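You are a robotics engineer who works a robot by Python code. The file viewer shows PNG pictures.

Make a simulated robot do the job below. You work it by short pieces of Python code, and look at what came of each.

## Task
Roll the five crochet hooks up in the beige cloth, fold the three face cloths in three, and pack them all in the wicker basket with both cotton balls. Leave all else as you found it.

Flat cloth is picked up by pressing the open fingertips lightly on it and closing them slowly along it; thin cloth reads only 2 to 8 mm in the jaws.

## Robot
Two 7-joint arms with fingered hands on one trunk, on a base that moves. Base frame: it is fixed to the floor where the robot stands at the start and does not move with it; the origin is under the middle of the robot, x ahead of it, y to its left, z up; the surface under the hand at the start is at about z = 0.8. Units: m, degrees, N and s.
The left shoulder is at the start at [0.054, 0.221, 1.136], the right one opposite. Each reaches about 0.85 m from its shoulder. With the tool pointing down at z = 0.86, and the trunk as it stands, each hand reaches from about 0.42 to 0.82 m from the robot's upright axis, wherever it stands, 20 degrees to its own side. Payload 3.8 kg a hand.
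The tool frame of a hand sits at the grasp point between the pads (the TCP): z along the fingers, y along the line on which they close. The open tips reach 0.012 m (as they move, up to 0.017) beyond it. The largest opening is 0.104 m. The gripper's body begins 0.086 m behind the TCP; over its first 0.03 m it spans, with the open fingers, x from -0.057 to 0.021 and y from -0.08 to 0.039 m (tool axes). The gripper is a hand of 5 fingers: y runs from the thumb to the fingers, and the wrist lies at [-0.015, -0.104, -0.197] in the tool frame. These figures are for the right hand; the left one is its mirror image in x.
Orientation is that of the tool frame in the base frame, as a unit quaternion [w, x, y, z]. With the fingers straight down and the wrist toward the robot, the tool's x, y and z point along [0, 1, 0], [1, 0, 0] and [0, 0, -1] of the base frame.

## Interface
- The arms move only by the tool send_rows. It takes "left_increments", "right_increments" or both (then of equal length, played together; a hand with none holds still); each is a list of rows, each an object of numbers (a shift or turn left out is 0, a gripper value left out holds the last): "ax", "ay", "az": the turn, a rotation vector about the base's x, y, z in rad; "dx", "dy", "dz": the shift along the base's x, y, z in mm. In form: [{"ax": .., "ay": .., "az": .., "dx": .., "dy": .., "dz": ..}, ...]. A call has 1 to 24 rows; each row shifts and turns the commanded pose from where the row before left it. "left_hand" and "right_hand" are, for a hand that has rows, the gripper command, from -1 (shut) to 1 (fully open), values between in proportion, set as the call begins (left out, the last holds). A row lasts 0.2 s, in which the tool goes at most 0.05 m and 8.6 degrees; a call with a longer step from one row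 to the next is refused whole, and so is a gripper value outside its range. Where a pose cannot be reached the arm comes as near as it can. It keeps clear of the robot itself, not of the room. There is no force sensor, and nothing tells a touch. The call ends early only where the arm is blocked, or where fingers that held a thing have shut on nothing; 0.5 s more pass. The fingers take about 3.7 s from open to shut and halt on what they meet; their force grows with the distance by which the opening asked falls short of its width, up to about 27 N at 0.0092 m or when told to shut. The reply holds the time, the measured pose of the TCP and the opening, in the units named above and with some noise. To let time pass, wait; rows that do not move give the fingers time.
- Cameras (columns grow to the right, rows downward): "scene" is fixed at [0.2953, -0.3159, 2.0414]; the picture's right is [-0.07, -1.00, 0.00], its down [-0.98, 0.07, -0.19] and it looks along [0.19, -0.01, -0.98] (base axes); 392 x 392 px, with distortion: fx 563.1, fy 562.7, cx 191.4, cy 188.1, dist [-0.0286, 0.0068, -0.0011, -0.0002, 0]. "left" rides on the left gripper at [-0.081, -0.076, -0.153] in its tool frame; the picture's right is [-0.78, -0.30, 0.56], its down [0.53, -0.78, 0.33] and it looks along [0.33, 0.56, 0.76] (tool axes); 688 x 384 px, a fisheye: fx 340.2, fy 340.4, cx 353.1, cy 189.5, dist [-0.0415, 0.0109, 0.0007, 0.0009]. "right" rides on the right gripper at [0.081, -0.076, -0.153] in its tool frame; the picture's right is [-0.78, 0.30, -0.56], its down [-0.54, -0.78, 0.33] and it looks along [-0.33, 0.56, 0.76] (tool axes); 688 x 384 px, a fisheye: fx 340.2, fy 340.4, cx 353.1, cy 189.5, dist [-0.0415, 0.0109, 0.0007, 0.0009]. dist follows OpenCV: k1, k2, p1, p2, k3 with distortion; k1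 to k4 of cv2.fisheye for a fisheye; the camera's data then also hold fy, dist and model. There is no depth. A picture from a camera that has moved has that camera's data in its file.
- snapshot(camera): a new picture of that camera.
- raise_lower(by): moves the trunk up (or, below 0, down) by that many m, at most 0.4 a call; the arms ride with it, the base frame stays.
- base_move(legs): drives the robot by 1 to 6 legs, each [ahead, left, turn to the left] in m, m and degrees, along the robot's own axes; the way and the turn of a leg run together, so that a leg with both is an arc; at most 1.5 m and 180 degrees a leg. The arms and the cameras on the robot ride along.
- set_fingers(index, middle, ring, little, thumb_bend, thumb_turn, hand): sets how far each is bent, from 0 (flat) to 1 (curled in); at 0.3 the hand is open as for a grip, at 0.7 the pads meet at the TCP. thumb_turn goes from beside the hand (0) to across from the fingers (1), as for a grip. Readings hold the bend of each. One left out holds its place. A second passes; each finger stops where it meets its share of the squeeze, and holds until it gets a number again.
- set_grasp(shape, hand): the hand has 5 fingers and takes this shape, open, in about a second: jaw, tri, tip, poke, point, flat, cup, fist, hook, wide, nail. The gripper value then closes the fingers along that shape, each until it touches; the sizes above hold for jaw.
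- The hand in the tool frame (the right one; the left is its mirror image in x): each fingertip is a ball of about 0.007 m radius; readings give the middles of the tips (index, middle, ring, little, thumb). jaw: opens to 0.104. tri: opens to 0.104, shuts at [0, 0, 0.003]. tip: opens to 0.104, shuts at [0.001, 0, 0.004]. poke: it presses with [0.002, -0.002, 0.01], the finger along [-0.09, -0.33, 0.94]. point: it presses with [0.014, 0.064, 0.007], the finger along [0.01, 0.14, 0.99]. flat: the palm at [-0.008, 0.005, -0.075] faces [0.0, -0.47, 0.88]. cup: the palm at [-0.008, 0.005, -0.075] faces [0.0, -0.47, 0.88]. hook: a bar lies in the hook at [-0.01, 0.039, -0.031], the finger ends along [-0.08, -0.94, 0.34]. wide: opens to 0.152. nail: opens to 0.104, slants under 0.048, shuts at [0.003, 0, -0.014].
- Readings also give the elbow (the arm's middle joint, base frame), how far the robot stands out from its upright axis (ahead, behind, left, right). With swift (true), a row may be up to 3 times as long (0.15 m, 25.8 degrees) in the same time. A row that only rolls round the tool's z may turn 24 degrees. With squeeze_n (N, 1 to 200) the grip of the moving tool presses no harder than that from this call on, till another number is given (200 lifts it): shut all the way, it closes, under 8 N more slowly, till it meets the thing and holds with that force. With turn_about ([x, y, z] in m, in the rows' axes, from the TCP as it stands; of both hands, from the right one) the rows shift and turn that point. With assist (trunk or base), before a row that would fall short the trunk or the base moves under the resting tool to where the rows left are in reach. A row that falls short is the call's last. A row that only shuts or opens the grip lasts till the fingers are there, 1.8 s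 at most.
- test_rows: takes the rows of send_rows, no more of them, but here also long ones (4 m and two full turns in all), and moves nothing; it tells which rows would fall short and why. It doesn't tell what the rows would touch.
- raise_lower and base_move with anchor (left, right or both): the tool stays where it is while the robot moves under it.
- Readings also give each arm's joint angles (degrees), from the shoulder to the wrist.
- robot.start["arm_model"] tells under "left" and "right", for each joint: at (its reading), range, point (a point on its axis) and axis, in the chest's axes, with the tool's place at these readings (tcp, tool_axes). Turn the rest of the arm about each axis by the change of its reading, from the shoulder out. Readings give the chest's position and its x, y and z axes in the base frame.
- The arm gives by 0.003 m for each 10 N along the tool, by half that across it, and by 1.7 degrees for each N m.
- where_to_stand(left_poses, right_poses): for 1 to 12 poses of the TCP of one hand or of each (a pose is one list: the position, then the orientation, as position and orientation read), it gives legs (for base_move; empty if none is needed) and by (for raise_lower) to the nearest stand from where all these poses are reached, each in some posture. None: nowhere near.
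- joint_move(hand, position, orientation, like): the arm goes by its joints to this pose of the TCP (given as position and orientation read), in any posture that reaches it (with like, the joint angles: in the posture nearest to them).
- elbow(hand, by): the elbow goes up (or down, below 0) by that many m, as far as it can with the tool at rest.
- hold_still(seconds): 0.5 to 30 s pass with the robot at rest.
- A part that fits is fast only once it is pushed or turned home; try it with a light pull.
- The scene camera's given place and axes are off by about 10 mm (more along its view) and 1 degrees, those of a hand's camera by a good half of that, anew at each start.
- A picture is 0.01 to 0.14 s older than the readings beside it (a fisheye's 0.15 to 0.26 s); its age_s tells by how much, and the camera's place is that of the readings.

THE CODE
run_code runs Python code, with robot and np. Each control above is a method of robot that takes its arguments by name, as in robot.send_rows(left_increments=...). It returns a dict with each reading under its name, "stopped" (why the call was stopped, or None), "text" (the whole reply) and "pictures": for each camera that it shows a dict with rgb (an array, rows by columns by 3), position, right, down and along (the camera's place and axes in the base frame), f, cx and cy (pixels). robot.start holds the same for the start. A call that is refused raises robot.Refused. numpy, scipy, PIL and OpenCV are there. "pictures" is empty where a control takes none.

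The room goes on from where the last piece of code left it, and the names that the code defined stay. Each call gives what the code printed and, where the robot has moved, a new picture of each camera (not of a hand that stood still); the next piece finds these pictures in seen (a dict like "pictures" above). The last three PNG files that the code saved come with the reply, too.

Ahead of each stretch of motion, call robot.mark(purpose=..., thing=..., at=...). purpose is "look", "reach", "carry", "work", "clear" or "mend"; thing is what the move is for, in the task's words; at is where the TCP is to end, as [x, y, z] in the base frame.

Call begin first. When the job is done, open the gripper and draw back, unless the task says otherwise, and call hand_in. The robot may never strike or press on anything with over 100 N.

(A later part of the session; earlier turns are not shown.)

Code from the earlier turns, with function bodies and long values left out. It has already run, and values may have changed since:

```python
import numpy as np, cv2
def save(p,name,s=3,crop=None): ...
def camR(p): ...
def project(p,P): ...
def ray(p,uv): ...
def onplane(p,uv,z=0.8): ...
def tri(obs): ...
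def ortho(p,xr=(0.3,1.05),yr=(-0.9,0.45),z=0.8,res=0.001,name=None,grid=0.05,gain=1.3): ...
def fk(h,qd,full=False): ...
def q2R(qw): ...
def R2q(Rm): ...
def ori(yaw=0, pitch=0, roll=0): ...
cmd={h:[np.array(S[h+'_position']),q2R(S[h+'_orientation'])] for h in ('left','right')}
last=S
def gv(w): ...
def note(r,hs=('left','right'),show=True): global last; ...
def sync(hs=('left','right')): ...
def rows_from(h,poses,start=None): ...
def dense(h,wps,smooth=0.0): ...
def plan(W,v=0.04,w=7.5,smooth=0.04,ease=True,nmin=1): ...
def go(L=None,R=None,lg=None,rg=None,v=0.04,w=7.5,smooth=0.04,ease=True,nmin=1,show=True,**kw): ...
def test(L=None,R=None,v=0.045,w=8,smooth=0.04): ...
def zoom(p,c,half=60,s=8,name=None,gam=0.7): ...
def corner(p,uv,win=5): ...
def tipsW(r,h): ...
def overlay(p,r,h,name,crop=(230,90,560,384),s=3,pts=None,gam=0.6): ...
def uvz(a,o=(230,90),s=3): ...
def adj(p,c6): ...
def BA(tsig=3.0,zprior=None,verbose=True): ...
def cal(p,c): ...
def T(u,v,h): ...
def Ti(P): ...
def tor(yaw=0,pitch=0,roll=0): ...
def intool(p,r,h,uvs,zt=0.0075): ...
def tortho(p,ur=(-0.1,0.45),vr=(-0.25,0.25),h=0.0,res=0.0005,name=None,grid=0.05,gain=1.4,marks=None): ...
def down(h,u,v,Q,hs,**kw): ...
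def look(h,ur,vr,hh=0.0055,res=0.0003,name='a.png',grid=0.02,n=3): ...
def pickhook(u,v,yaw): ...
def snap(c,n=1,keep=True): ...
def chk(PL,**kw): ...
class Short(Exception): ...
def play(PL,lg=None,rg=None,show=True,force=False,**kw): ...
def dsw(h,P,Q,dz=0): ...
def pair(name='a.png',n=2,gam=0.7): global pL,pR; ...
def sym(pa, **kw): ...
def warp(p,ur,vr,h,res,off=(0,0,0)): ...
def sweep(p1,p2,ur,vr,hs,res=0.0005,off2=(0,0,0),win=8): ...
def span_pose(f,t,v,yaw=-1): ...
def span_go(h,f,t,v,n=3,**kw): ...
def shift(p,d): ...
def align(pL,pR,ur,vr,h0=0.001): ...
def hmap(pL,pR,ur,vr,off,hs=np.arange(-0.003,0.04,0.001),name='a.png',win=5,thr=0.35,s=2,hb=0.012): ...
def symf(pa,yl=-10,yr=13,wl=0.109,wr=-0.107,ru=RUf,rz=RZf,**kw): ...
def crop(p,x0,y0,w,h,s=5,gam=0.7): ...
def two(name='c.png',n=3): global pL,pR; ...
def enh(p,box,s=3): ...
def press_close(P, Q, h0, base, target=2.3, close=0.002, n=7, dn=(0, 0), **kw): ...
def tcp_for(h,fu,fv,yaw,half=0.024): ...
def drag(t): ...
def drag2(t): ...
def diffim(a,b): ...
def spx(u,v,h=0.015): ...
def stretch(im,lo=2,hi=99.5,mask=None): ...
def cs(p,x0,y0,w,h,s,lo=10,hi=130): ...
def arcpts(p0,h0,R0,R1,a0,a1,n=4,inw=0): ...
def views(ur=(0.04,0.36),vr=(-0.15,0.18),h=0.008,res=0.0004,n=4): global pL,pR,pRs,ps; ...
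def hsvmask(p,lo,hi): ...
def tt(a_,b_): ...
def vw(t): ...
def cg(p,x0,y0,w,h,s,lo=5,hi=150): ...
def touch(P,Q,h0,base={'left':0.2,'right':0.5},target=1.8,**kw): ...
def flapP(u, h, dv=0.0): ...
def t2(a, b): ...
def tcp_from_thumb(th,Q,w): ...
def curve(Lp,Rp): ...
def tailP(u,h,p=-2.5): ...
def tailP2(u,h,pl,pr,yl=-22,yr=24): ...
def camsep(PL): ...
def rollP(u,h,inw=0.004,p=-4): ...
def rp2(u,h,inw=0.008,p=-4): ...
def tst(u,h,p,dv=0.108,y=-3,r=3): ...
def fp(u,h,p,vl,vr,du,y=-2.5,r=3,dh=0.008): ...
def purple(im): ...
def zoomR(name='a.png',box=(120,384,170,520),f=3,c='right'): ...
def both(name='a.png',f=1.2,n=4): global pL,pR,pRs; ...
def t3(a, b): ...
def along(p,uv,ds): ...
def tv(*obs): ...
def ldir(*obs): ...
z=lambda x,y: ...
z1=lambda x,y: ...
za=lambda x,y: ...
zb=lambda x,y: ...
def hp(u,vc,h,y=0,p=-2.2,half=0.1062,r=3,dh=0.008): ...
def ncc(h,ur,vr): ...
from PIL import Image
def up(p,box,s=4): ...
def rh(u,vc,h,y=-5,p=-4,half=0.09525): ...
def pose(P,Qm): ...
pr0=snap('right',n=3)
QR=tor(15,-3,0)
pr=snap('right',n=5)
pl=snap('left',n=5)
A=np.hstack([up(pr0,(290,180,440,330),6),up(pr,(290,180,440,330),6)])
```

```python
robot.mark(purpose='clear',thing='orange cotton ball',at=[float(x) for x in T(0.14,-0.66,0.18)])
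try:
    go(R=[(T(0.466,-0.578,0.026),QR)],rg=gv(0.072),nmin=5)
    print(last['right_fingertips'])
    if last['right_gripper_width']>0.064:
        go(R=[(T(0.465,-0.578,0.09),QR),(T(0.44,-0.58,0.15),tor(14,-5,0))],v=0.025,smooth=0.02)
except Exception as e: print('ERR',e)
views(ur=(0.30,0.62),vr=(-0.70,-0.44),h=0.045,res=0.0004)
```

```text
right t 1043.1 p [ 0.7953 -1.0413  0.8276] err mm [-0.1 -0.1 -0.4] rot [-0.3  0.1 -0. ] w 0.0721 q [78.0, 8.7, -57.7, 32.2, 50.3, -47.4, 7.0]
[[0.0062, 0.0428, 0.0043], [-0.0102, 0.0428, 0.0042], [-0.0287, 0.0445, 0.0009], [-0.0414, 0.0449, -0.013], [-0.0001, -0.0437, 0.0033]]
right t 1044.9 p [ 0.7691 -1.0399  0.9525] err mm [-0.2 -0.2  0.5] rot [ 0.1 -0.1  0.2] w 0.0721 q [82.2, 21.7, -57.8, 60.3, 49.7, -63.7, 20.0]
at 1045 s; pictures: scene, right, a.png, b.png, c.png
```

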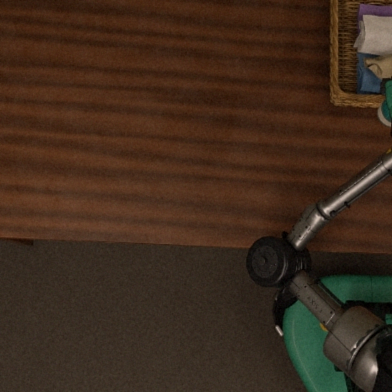

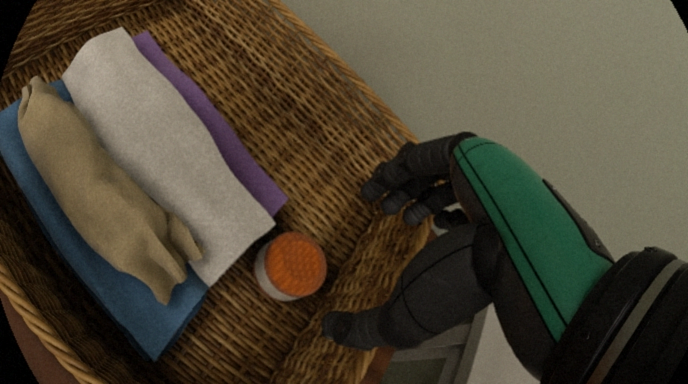

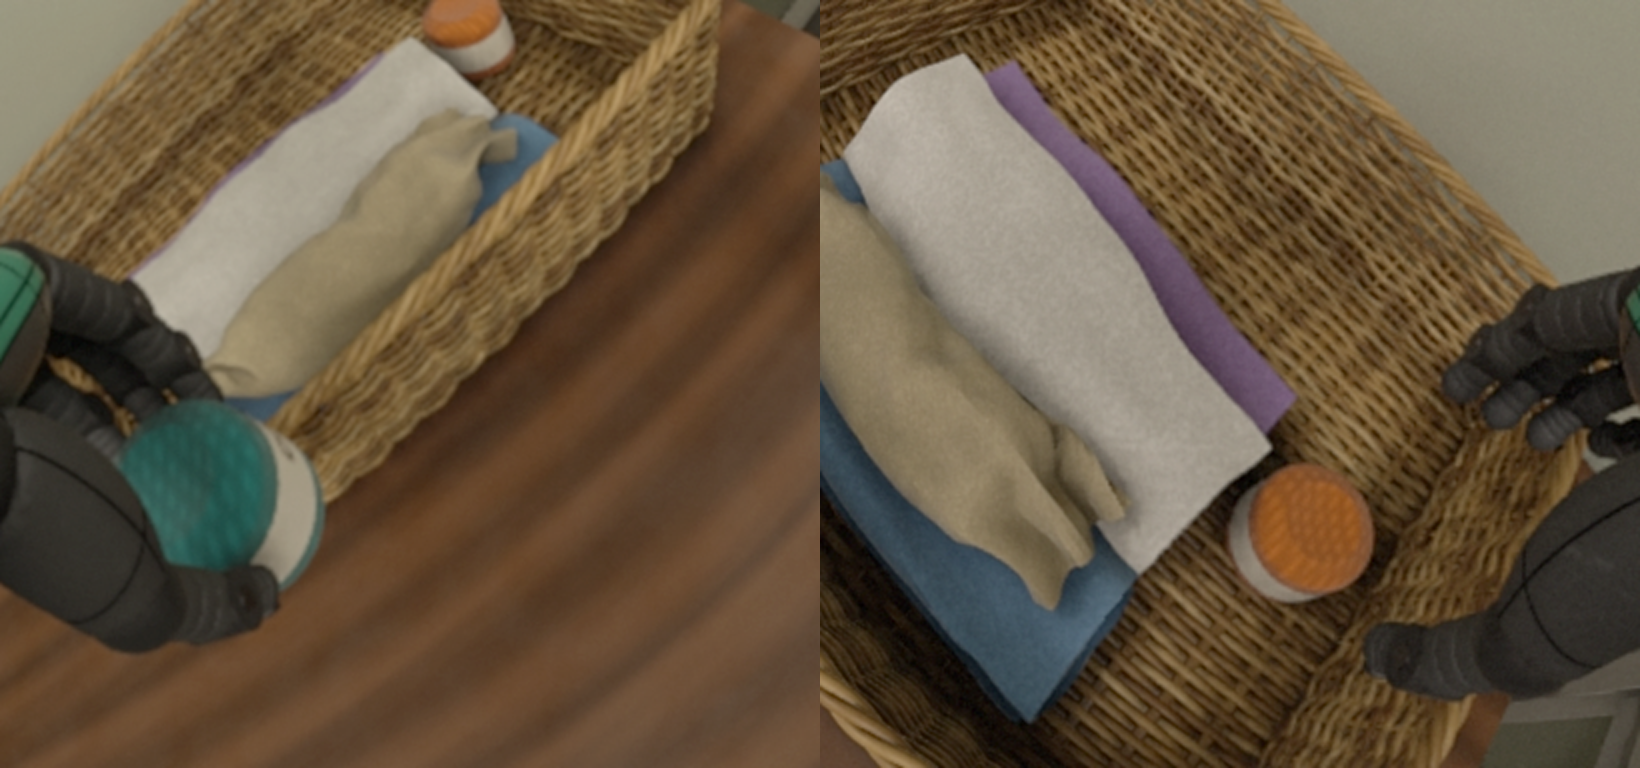

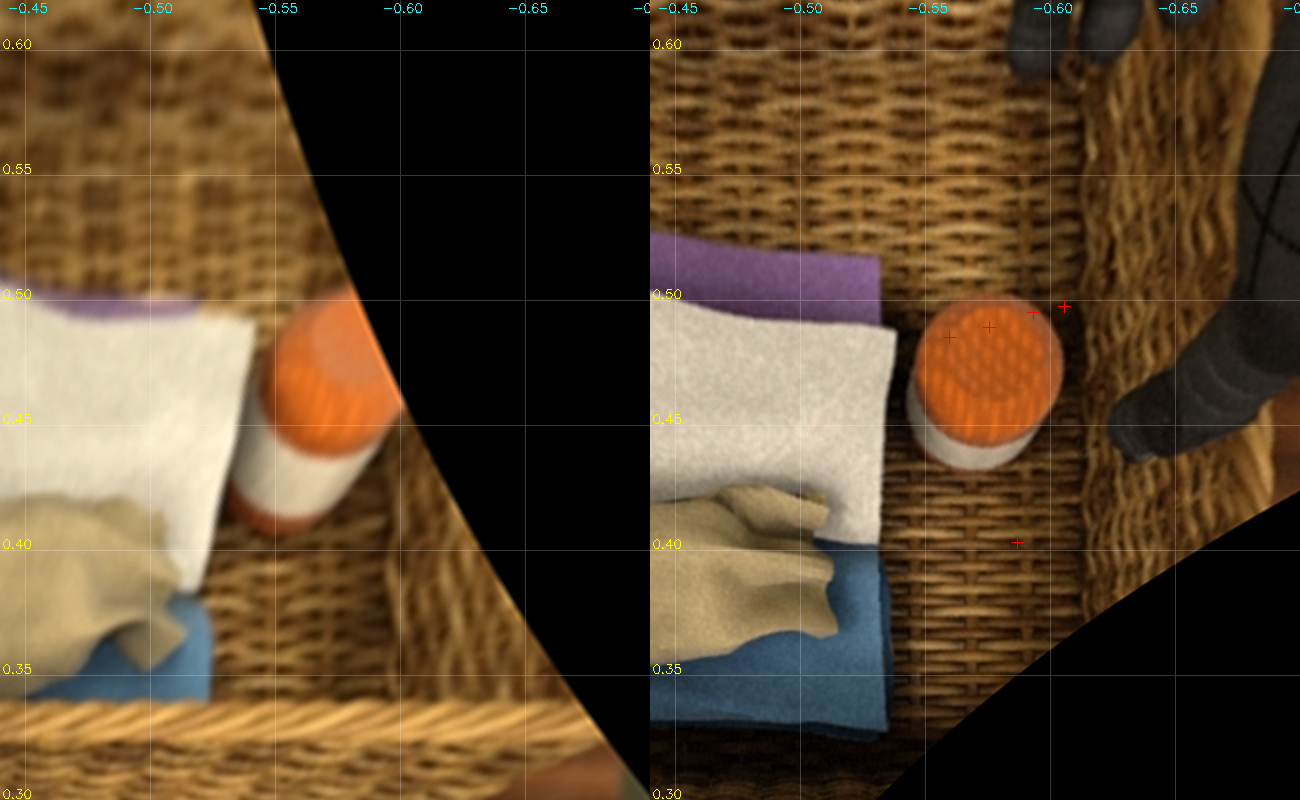

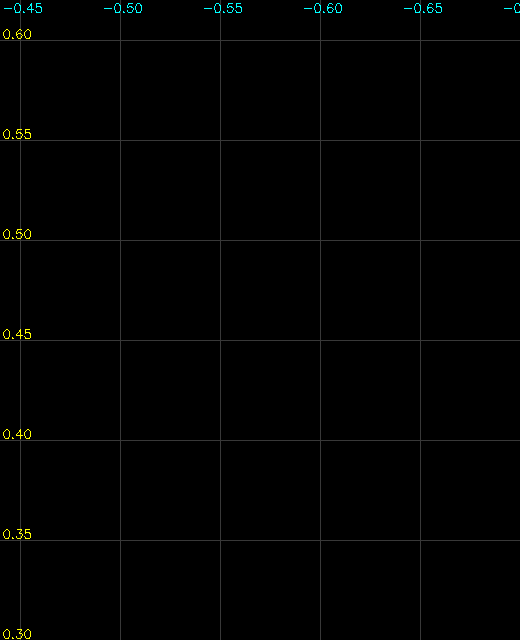

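```python
robot.mark(purpose='carry',thing='teal cotton ball',at=[float(x) for x in T(0.383,-0.577,0.04)])
QL=tor(-15,-3,0)
Lw=[(T(0.25,-0.325,0.172),tor(-12,-5,0)),(T(0.31,-0.43,0.175),tor(-14,-5,0)),(T(0.378,-0.565,0.17),tor(-15,-4,0)),(T(0.383,-0.577,0.125),QL)]
Rw=[(T(0.31,-0.63,0.185),tor(14,-7,0)),(T(0.17,-0.655,0.185),tor(14,-8,0)),(T(0.14,-0.66,0.185),tor(14,-8,0)),(T(0.14,-0.66,0.185),tor(14,-8,0))]
try:
    go(L=Lw,R=Rw,v=0.035)
except Exception as e: print('ERR',e)
print(last['left_gripper_width'],last['stands out'],last['left_elbow'],last['right_elbow'])
views(ur=(0.28,0.56),vr=(-0.68,-0.44),h=0.012,res=0.0004)
t=robot.test_rows(left_increments=[{'dz':-44},{'dz':-44}]); print(t['text'])
```

```text
left t 1048.4 p [ 0.7131 -1.0279  0.9277] err mm [-0.1  1.2  0.7] rot [0.1 0.  0. ] w 0.047 q [83.4, -7.5, -62.6, 47.1, 37.0, -65.9, 34.3]
right t 1048.4 p [ 0.4613 -1.0788  0.9871] err mm [-0.   0.   0.1] rot [ 0.   0.2 -0. ] w 0.0721 q [60.6, 79.3, -44.6, 143.0, 58.2, -70.5, 51.8]
0.047 [0.74, 0.36, 0.33, 0.57] [0.4019, -0.7202, 1.078] [0.124, -1.3559, 1.1111]
every row is in reach
left fingertips at the last pose, as now bent (base frame): [[0.738, -1.045, 0.837], [0.746, -1.03, 0.837], [0.746, -1.013, 0.841], [0.753, -0.998, 0.853], [0.682, -1.015, 0.834]]
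at 1048 s; pictures: scene, right, left, a.png, b.png, c.png
```

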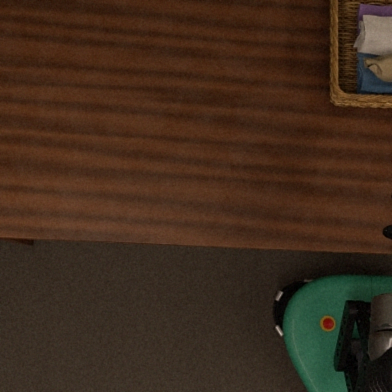

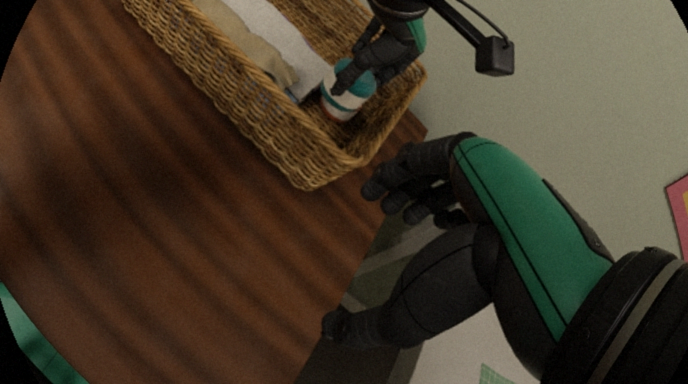

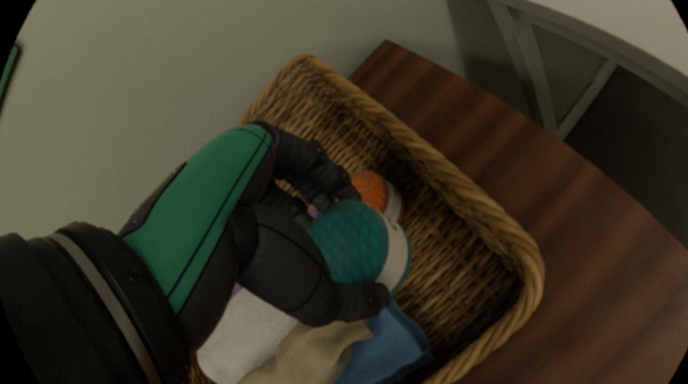

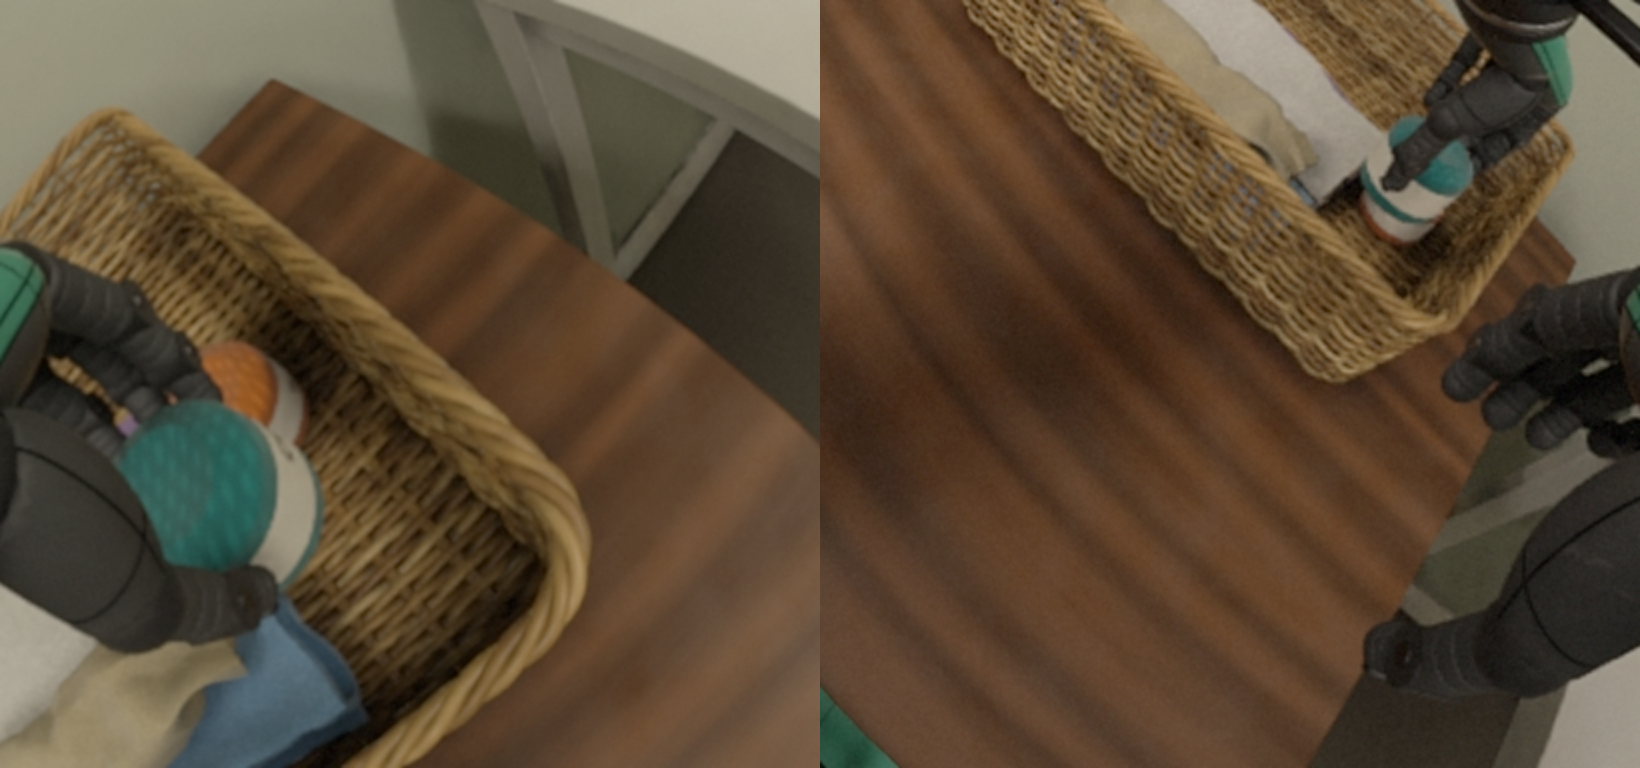

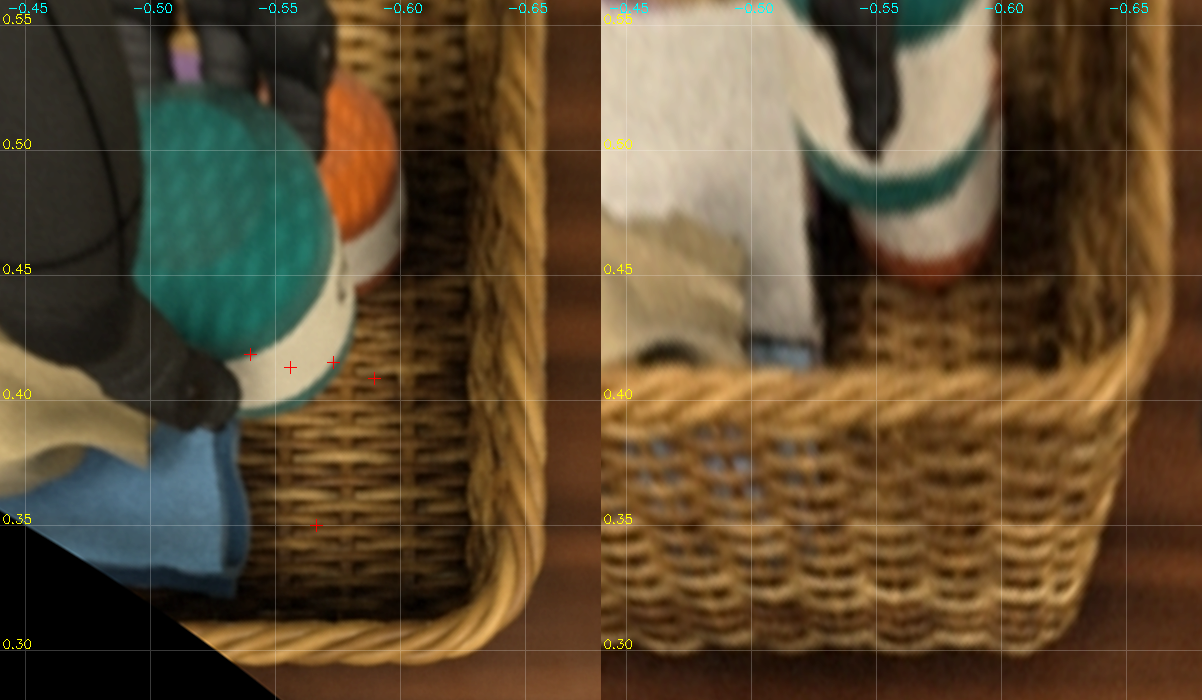

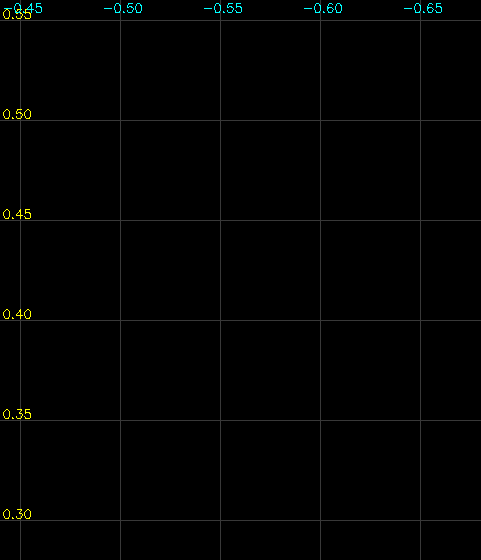

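```python
try:
    go(L=[(T(0.383,-0.580,0.046),QL)],v=0.02)
    Hh=touch({'left':(0.383,-0.580)},{'left':QL},{'left':0.040},base={'left':0.0},target=1.0); print(Hh)
except Exception as e: print('ERR',e)
print(last['left_gripper_width'],last['left_fingertips'],Ti(np.array(last['left_position'])),Ti(cmd['left'][0]))
both('a.png')
```

```text
left t 1049.7 p [ 0.713  -1.0308  0.8475] err mm [ 0.2  1.3 -0.5] rot [-0.  -0.2  0.1] w 0.047 q [83.8, -7.6, -81.2, 41.2, 47.2, -53.0, 41.1]
press {'left': 3.7} {'left': 0.04}
{'left': np.float64(0.042699999999999926)}
0.0473 [[-0.0075, 0.0292, 0.0038], [0.0108, 0.0305, 0.0048], [0.0267, 0.0244, -0.0007], [0.0437, 0.0256, -0.0126], [0.0003, -0.0343, 0.0039]] [ 0.3822791  -0.57940425  0.0437    ] [ 0.383 -0.58   0.04 ]
at 1050 s; pictures: scene, left, a.png
```

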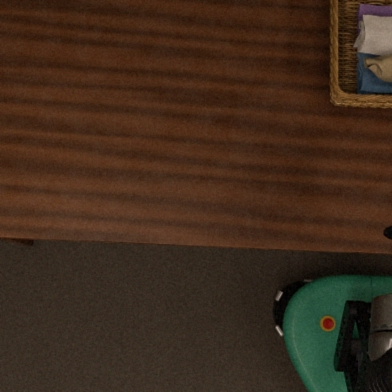

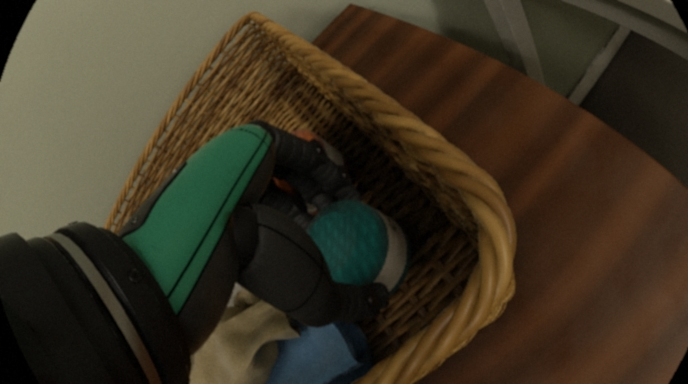

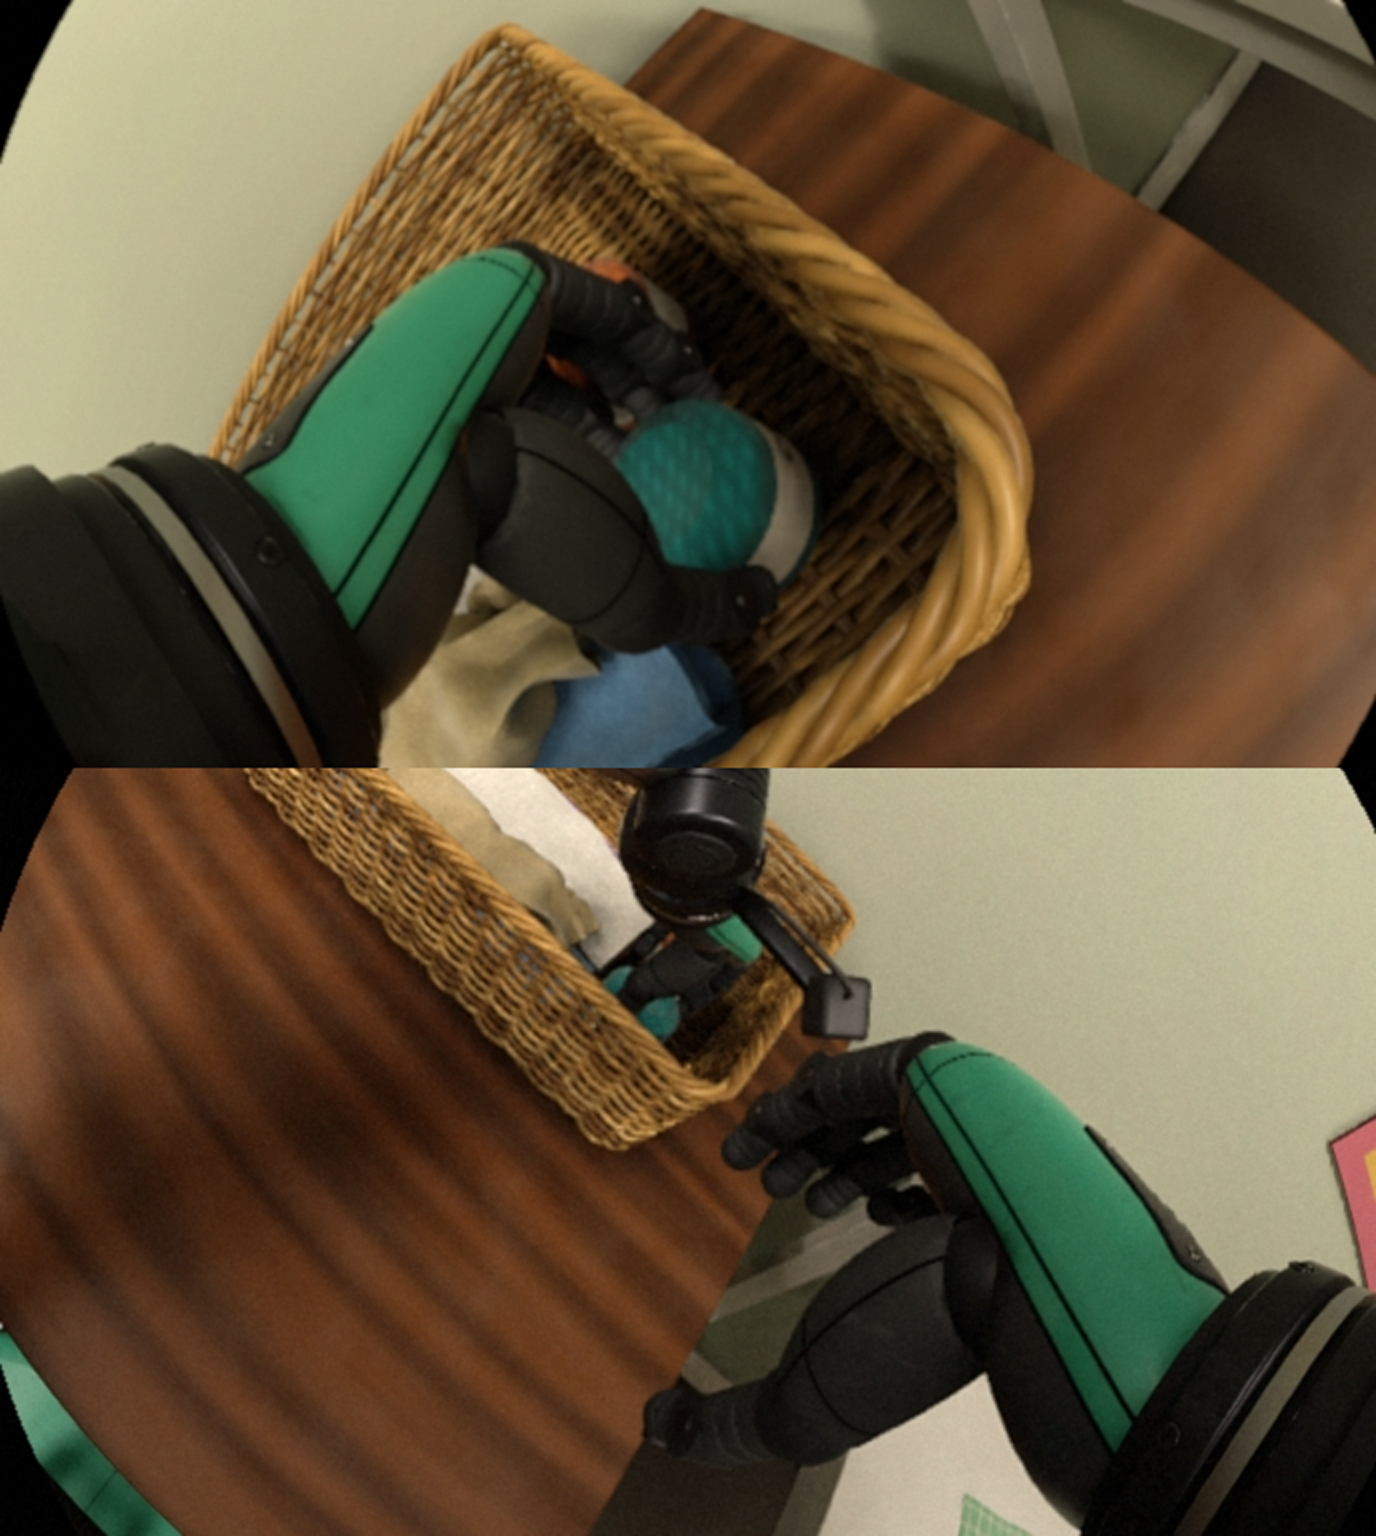

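```python
robot.mark(purpose='clear',thing='teal cotton ball',at=[float(x) for x in T(0.17,-0.33,0.20)])
try:
    go(L=[(T(0.383,-0.580,0.0437),QL)],lg=gv(0.07),nmin=5)
    print(last['left_fingertips'])
    if last['left_gripper_width']>0.062:
        go(L=[(T(0.383,-0.580,0.11),QL),(T(0.365,-0.565,0.17),tor(-14,-5,0))],v=0.025,smooth=0.02)
except Exception as e: print('ERR',e)
pl=snap('left',n=6); pr=snap('right',n=6)
Image.fromarray(up(pl,(150,100,560,384),4)).save('a.png')
Image.fromarray(up(pr,(110,0,450,200),4)).save('b.png')
```

```text
left t 1053.0 p [ 0.7125 -1.0303  0.8457] err mm [-0.3  1.8  0. ] rot [-0.  -0.2  0.1] w 0.0697 q [84.4, -7.5, -83.5, 41.2, 48.8, -52.3, 41.9]
[[-0.0061, 0.0413, 0.0037], [0.0115, 0.0413, 0.0032], [0.0278, 0.0418, -0.0002], [0.043, 0.0435, -0.0133], [0.0, -0.0428, 0.003]]
left t 1054.7 p [ 0.6965 -1.0136  0.9719] err mm [-0.5  1.2 -0.1] rot [0.1 0.  0.2] w 0.0697 q [95.8, 2.6, -81.7, 61.0, 53.8, -65.4, 47.5]
at 1055 s; pictures: scene, left, a.png, b.png
```

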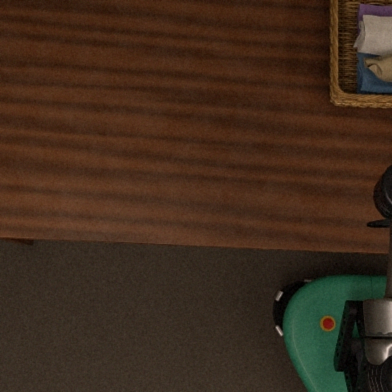

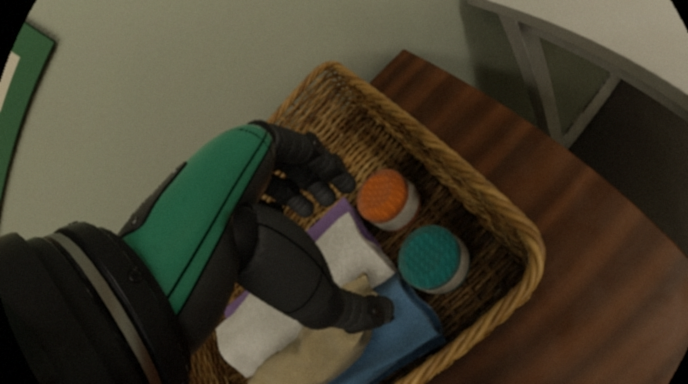

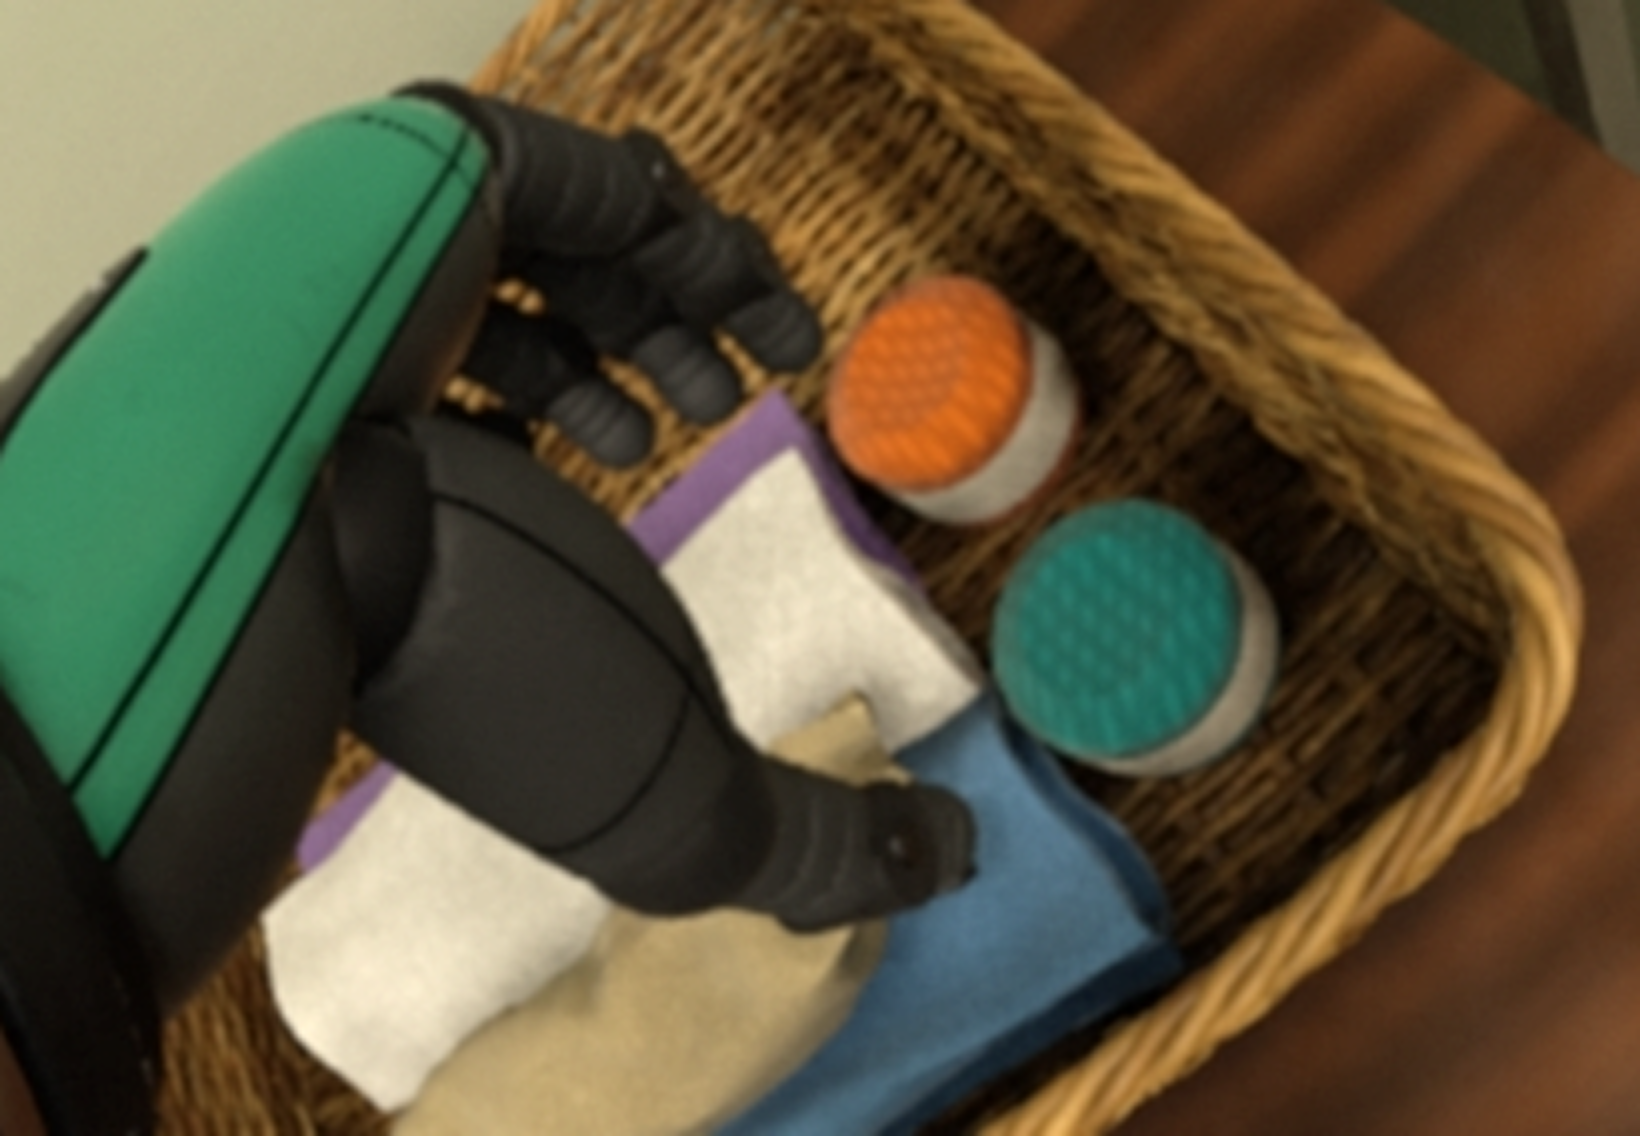

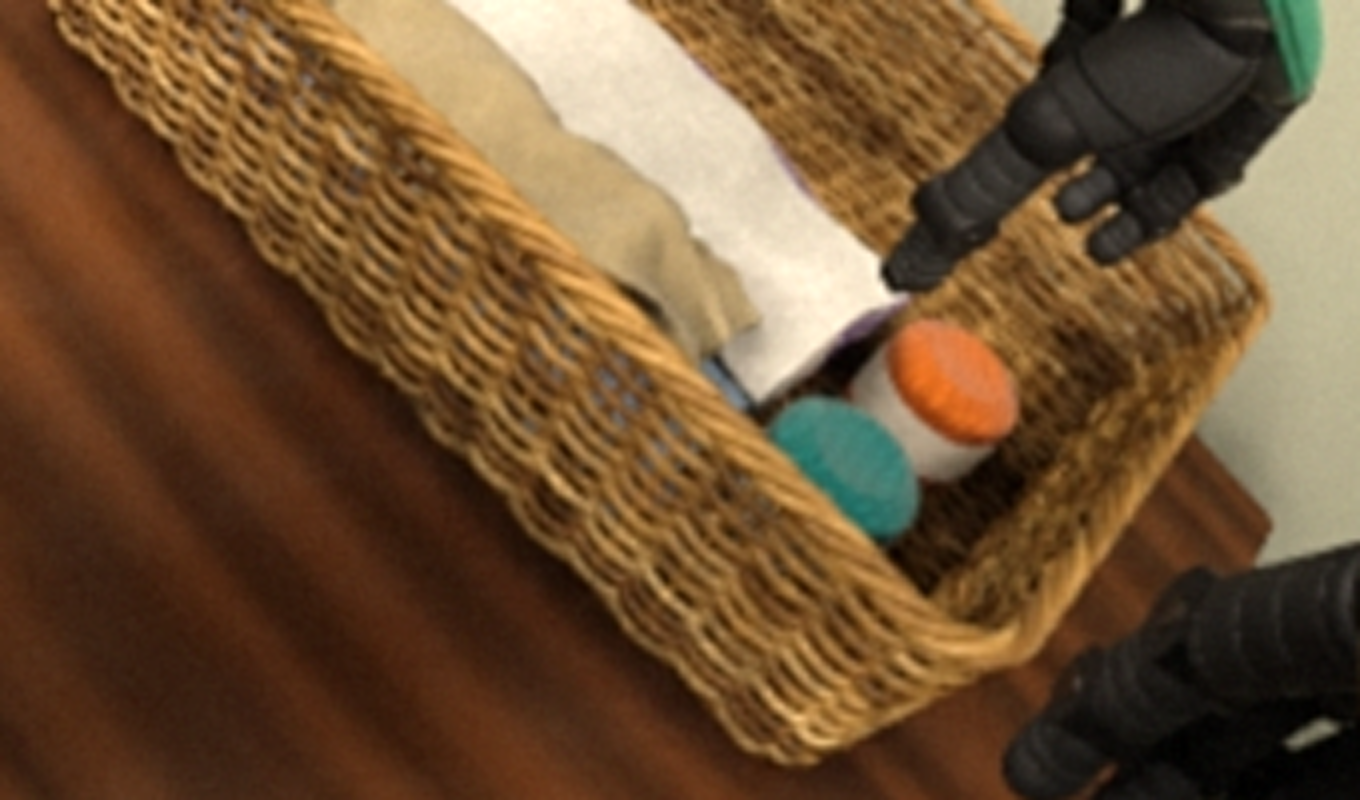

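```python
try:
    go(L=[(T(0.31,-0.45,0.20),tor(-8,-6,0)),(T(0.20,-0.29,0.235),tor(0,-8,-2))],v=0.04)
except Exception as e: print('ERR',e)
pl=snap('left',n=6); pr=snap('right',n=6); s=snap('scene',n=8)
Image.fromarray(up(pl,(220,0,660,260),4)).save('a.png')
Image.fromarray(up(pr,(60,0,480,220),4)).save('b.png')
Image.fromarray(up(s,(0,0,392,392),3)).save('c.png')
print(last['left_gripper_width'],last['right_gripper_width'])
```

```text
left t 1057.2 p [ 0.5692 -0.7188  1.037 ] err mm [-1.1  1.4  0. ] rot [-0.1 -0.  -0.1] w 0.0697 q [98.1, 65.7, -74.6, 128.1, 60.6, -78.0, 62.5]
0.0697 0.0721
at 1057 s; pictures: scene, left, a.png, b.png, c.png
```

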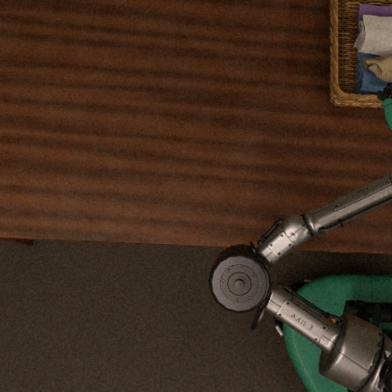

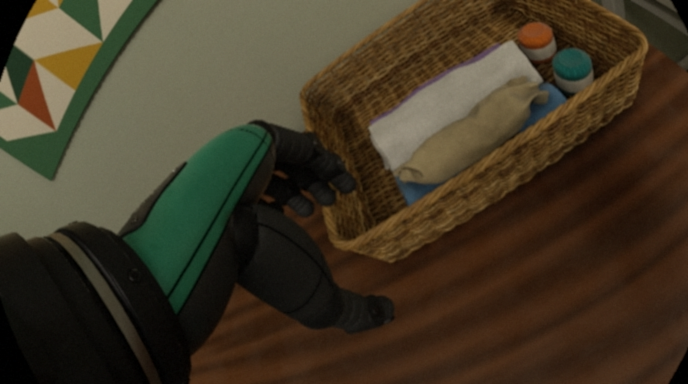

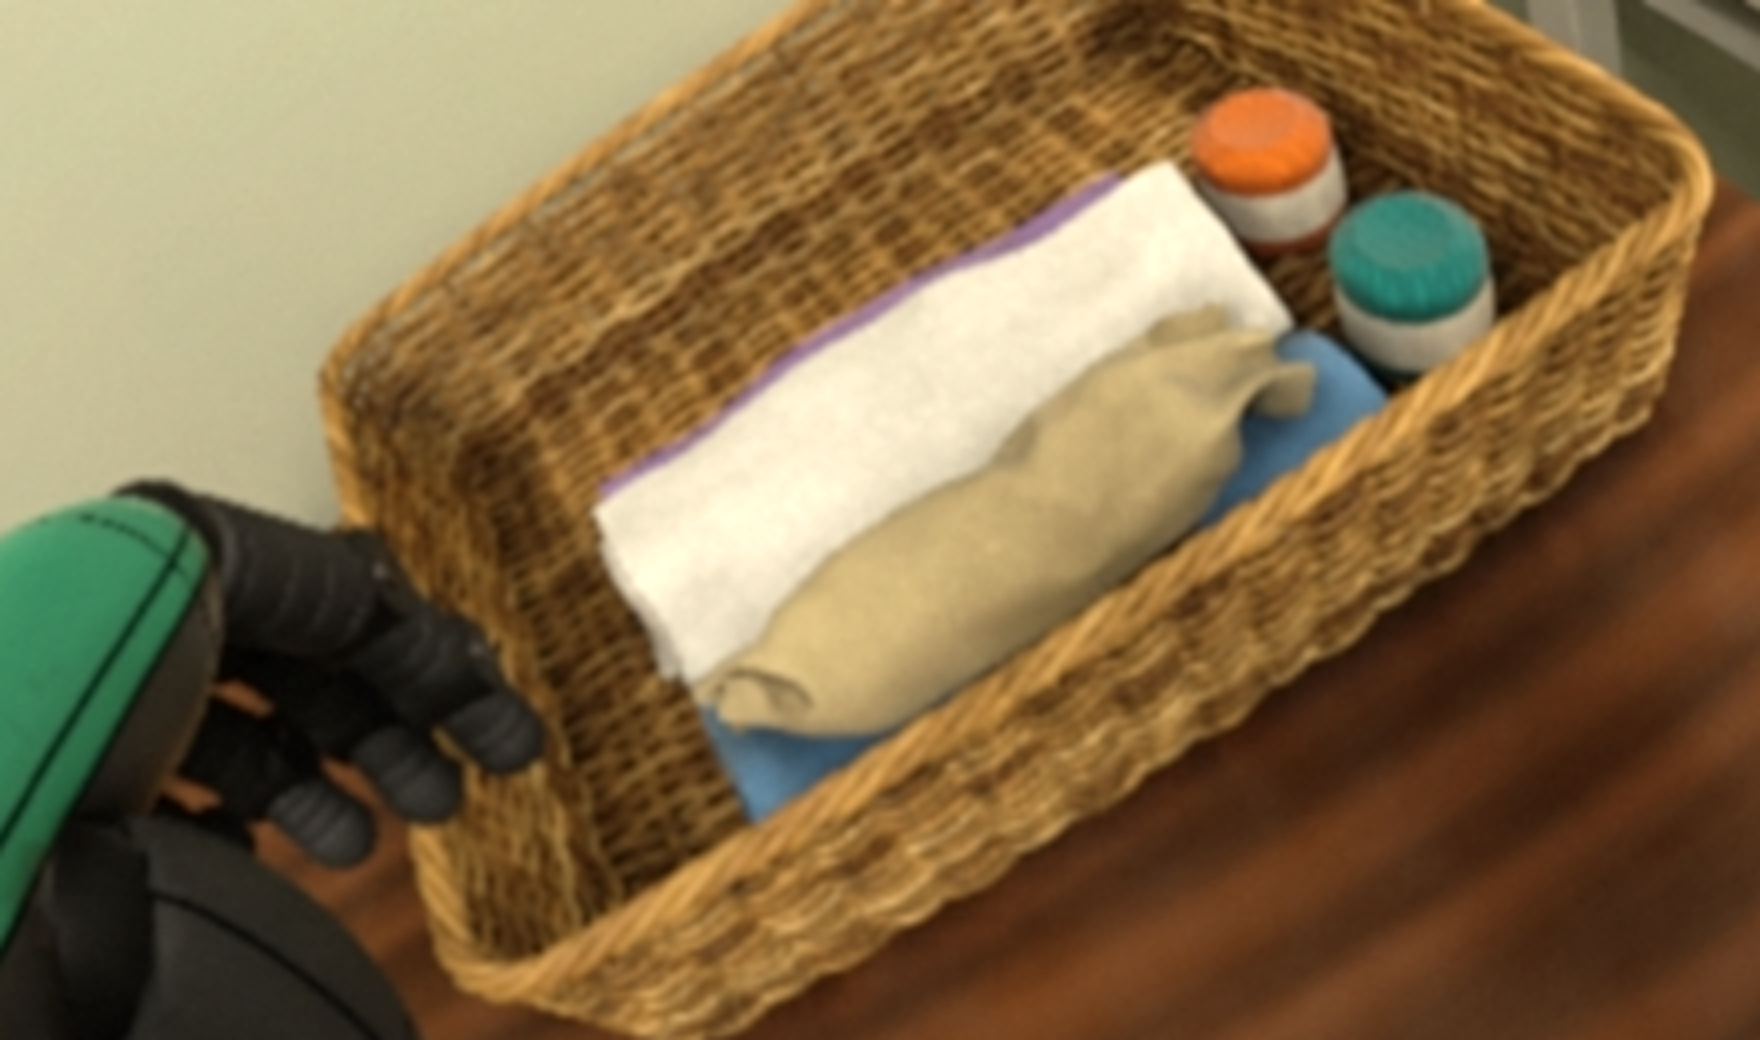

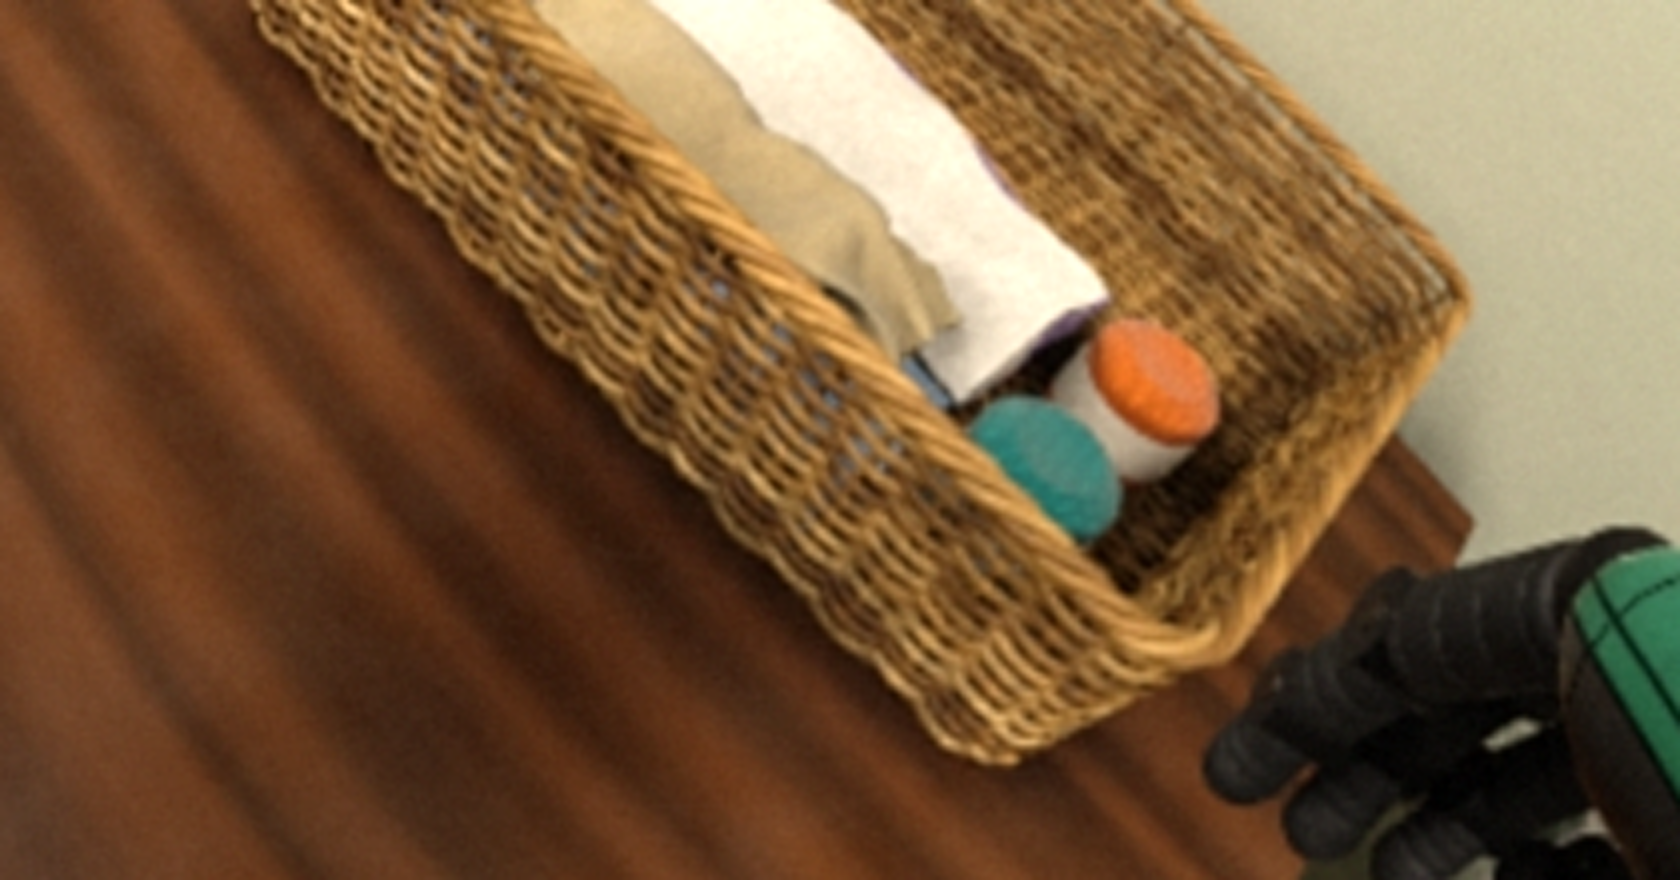

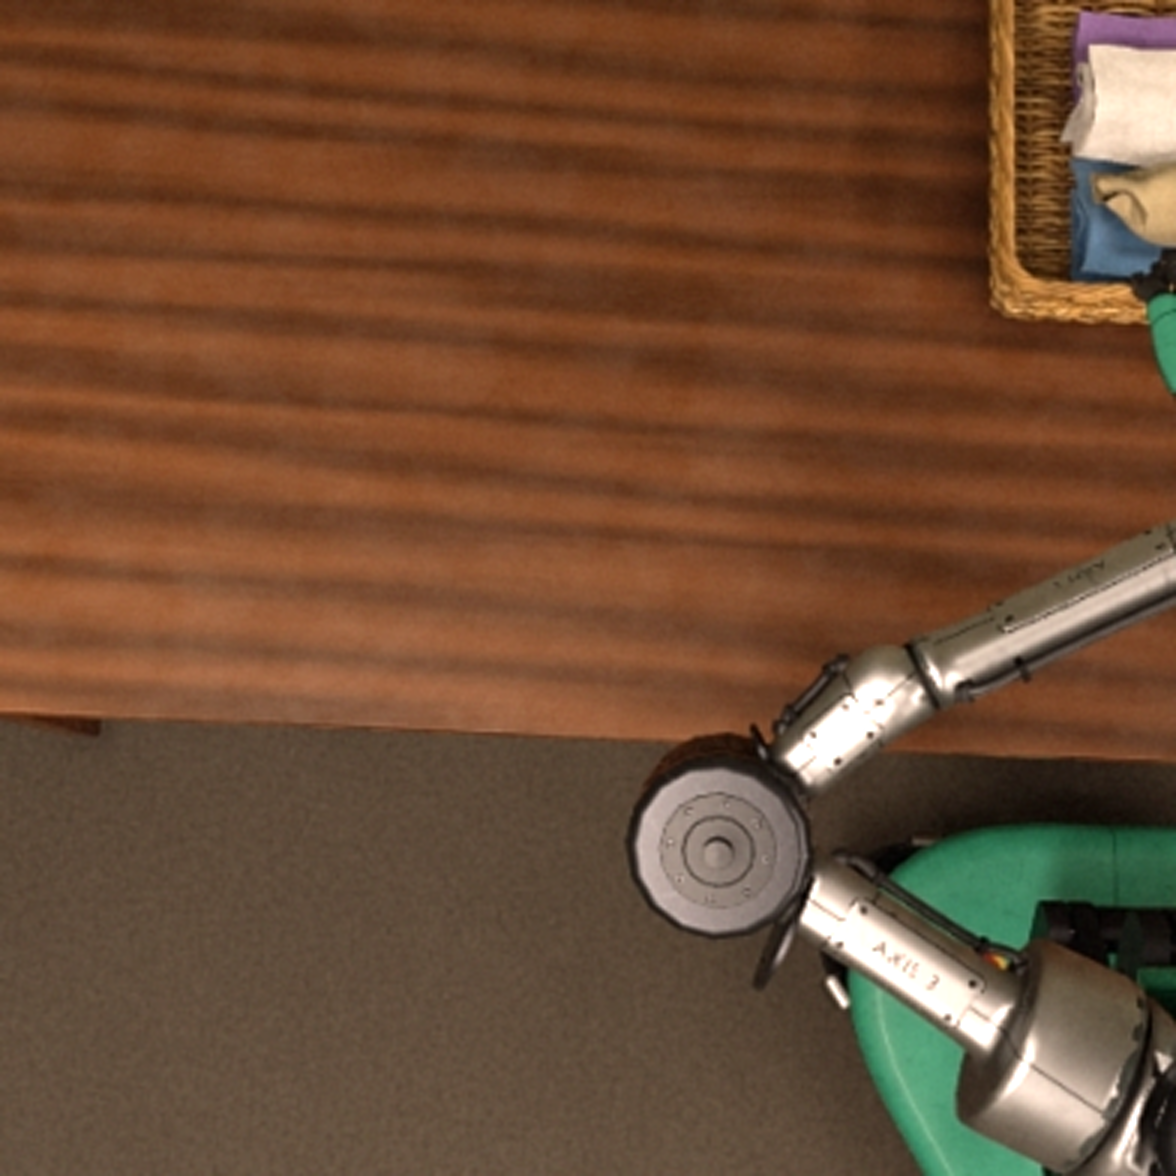

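Request:
hand_in()

```text
Handed in.
```

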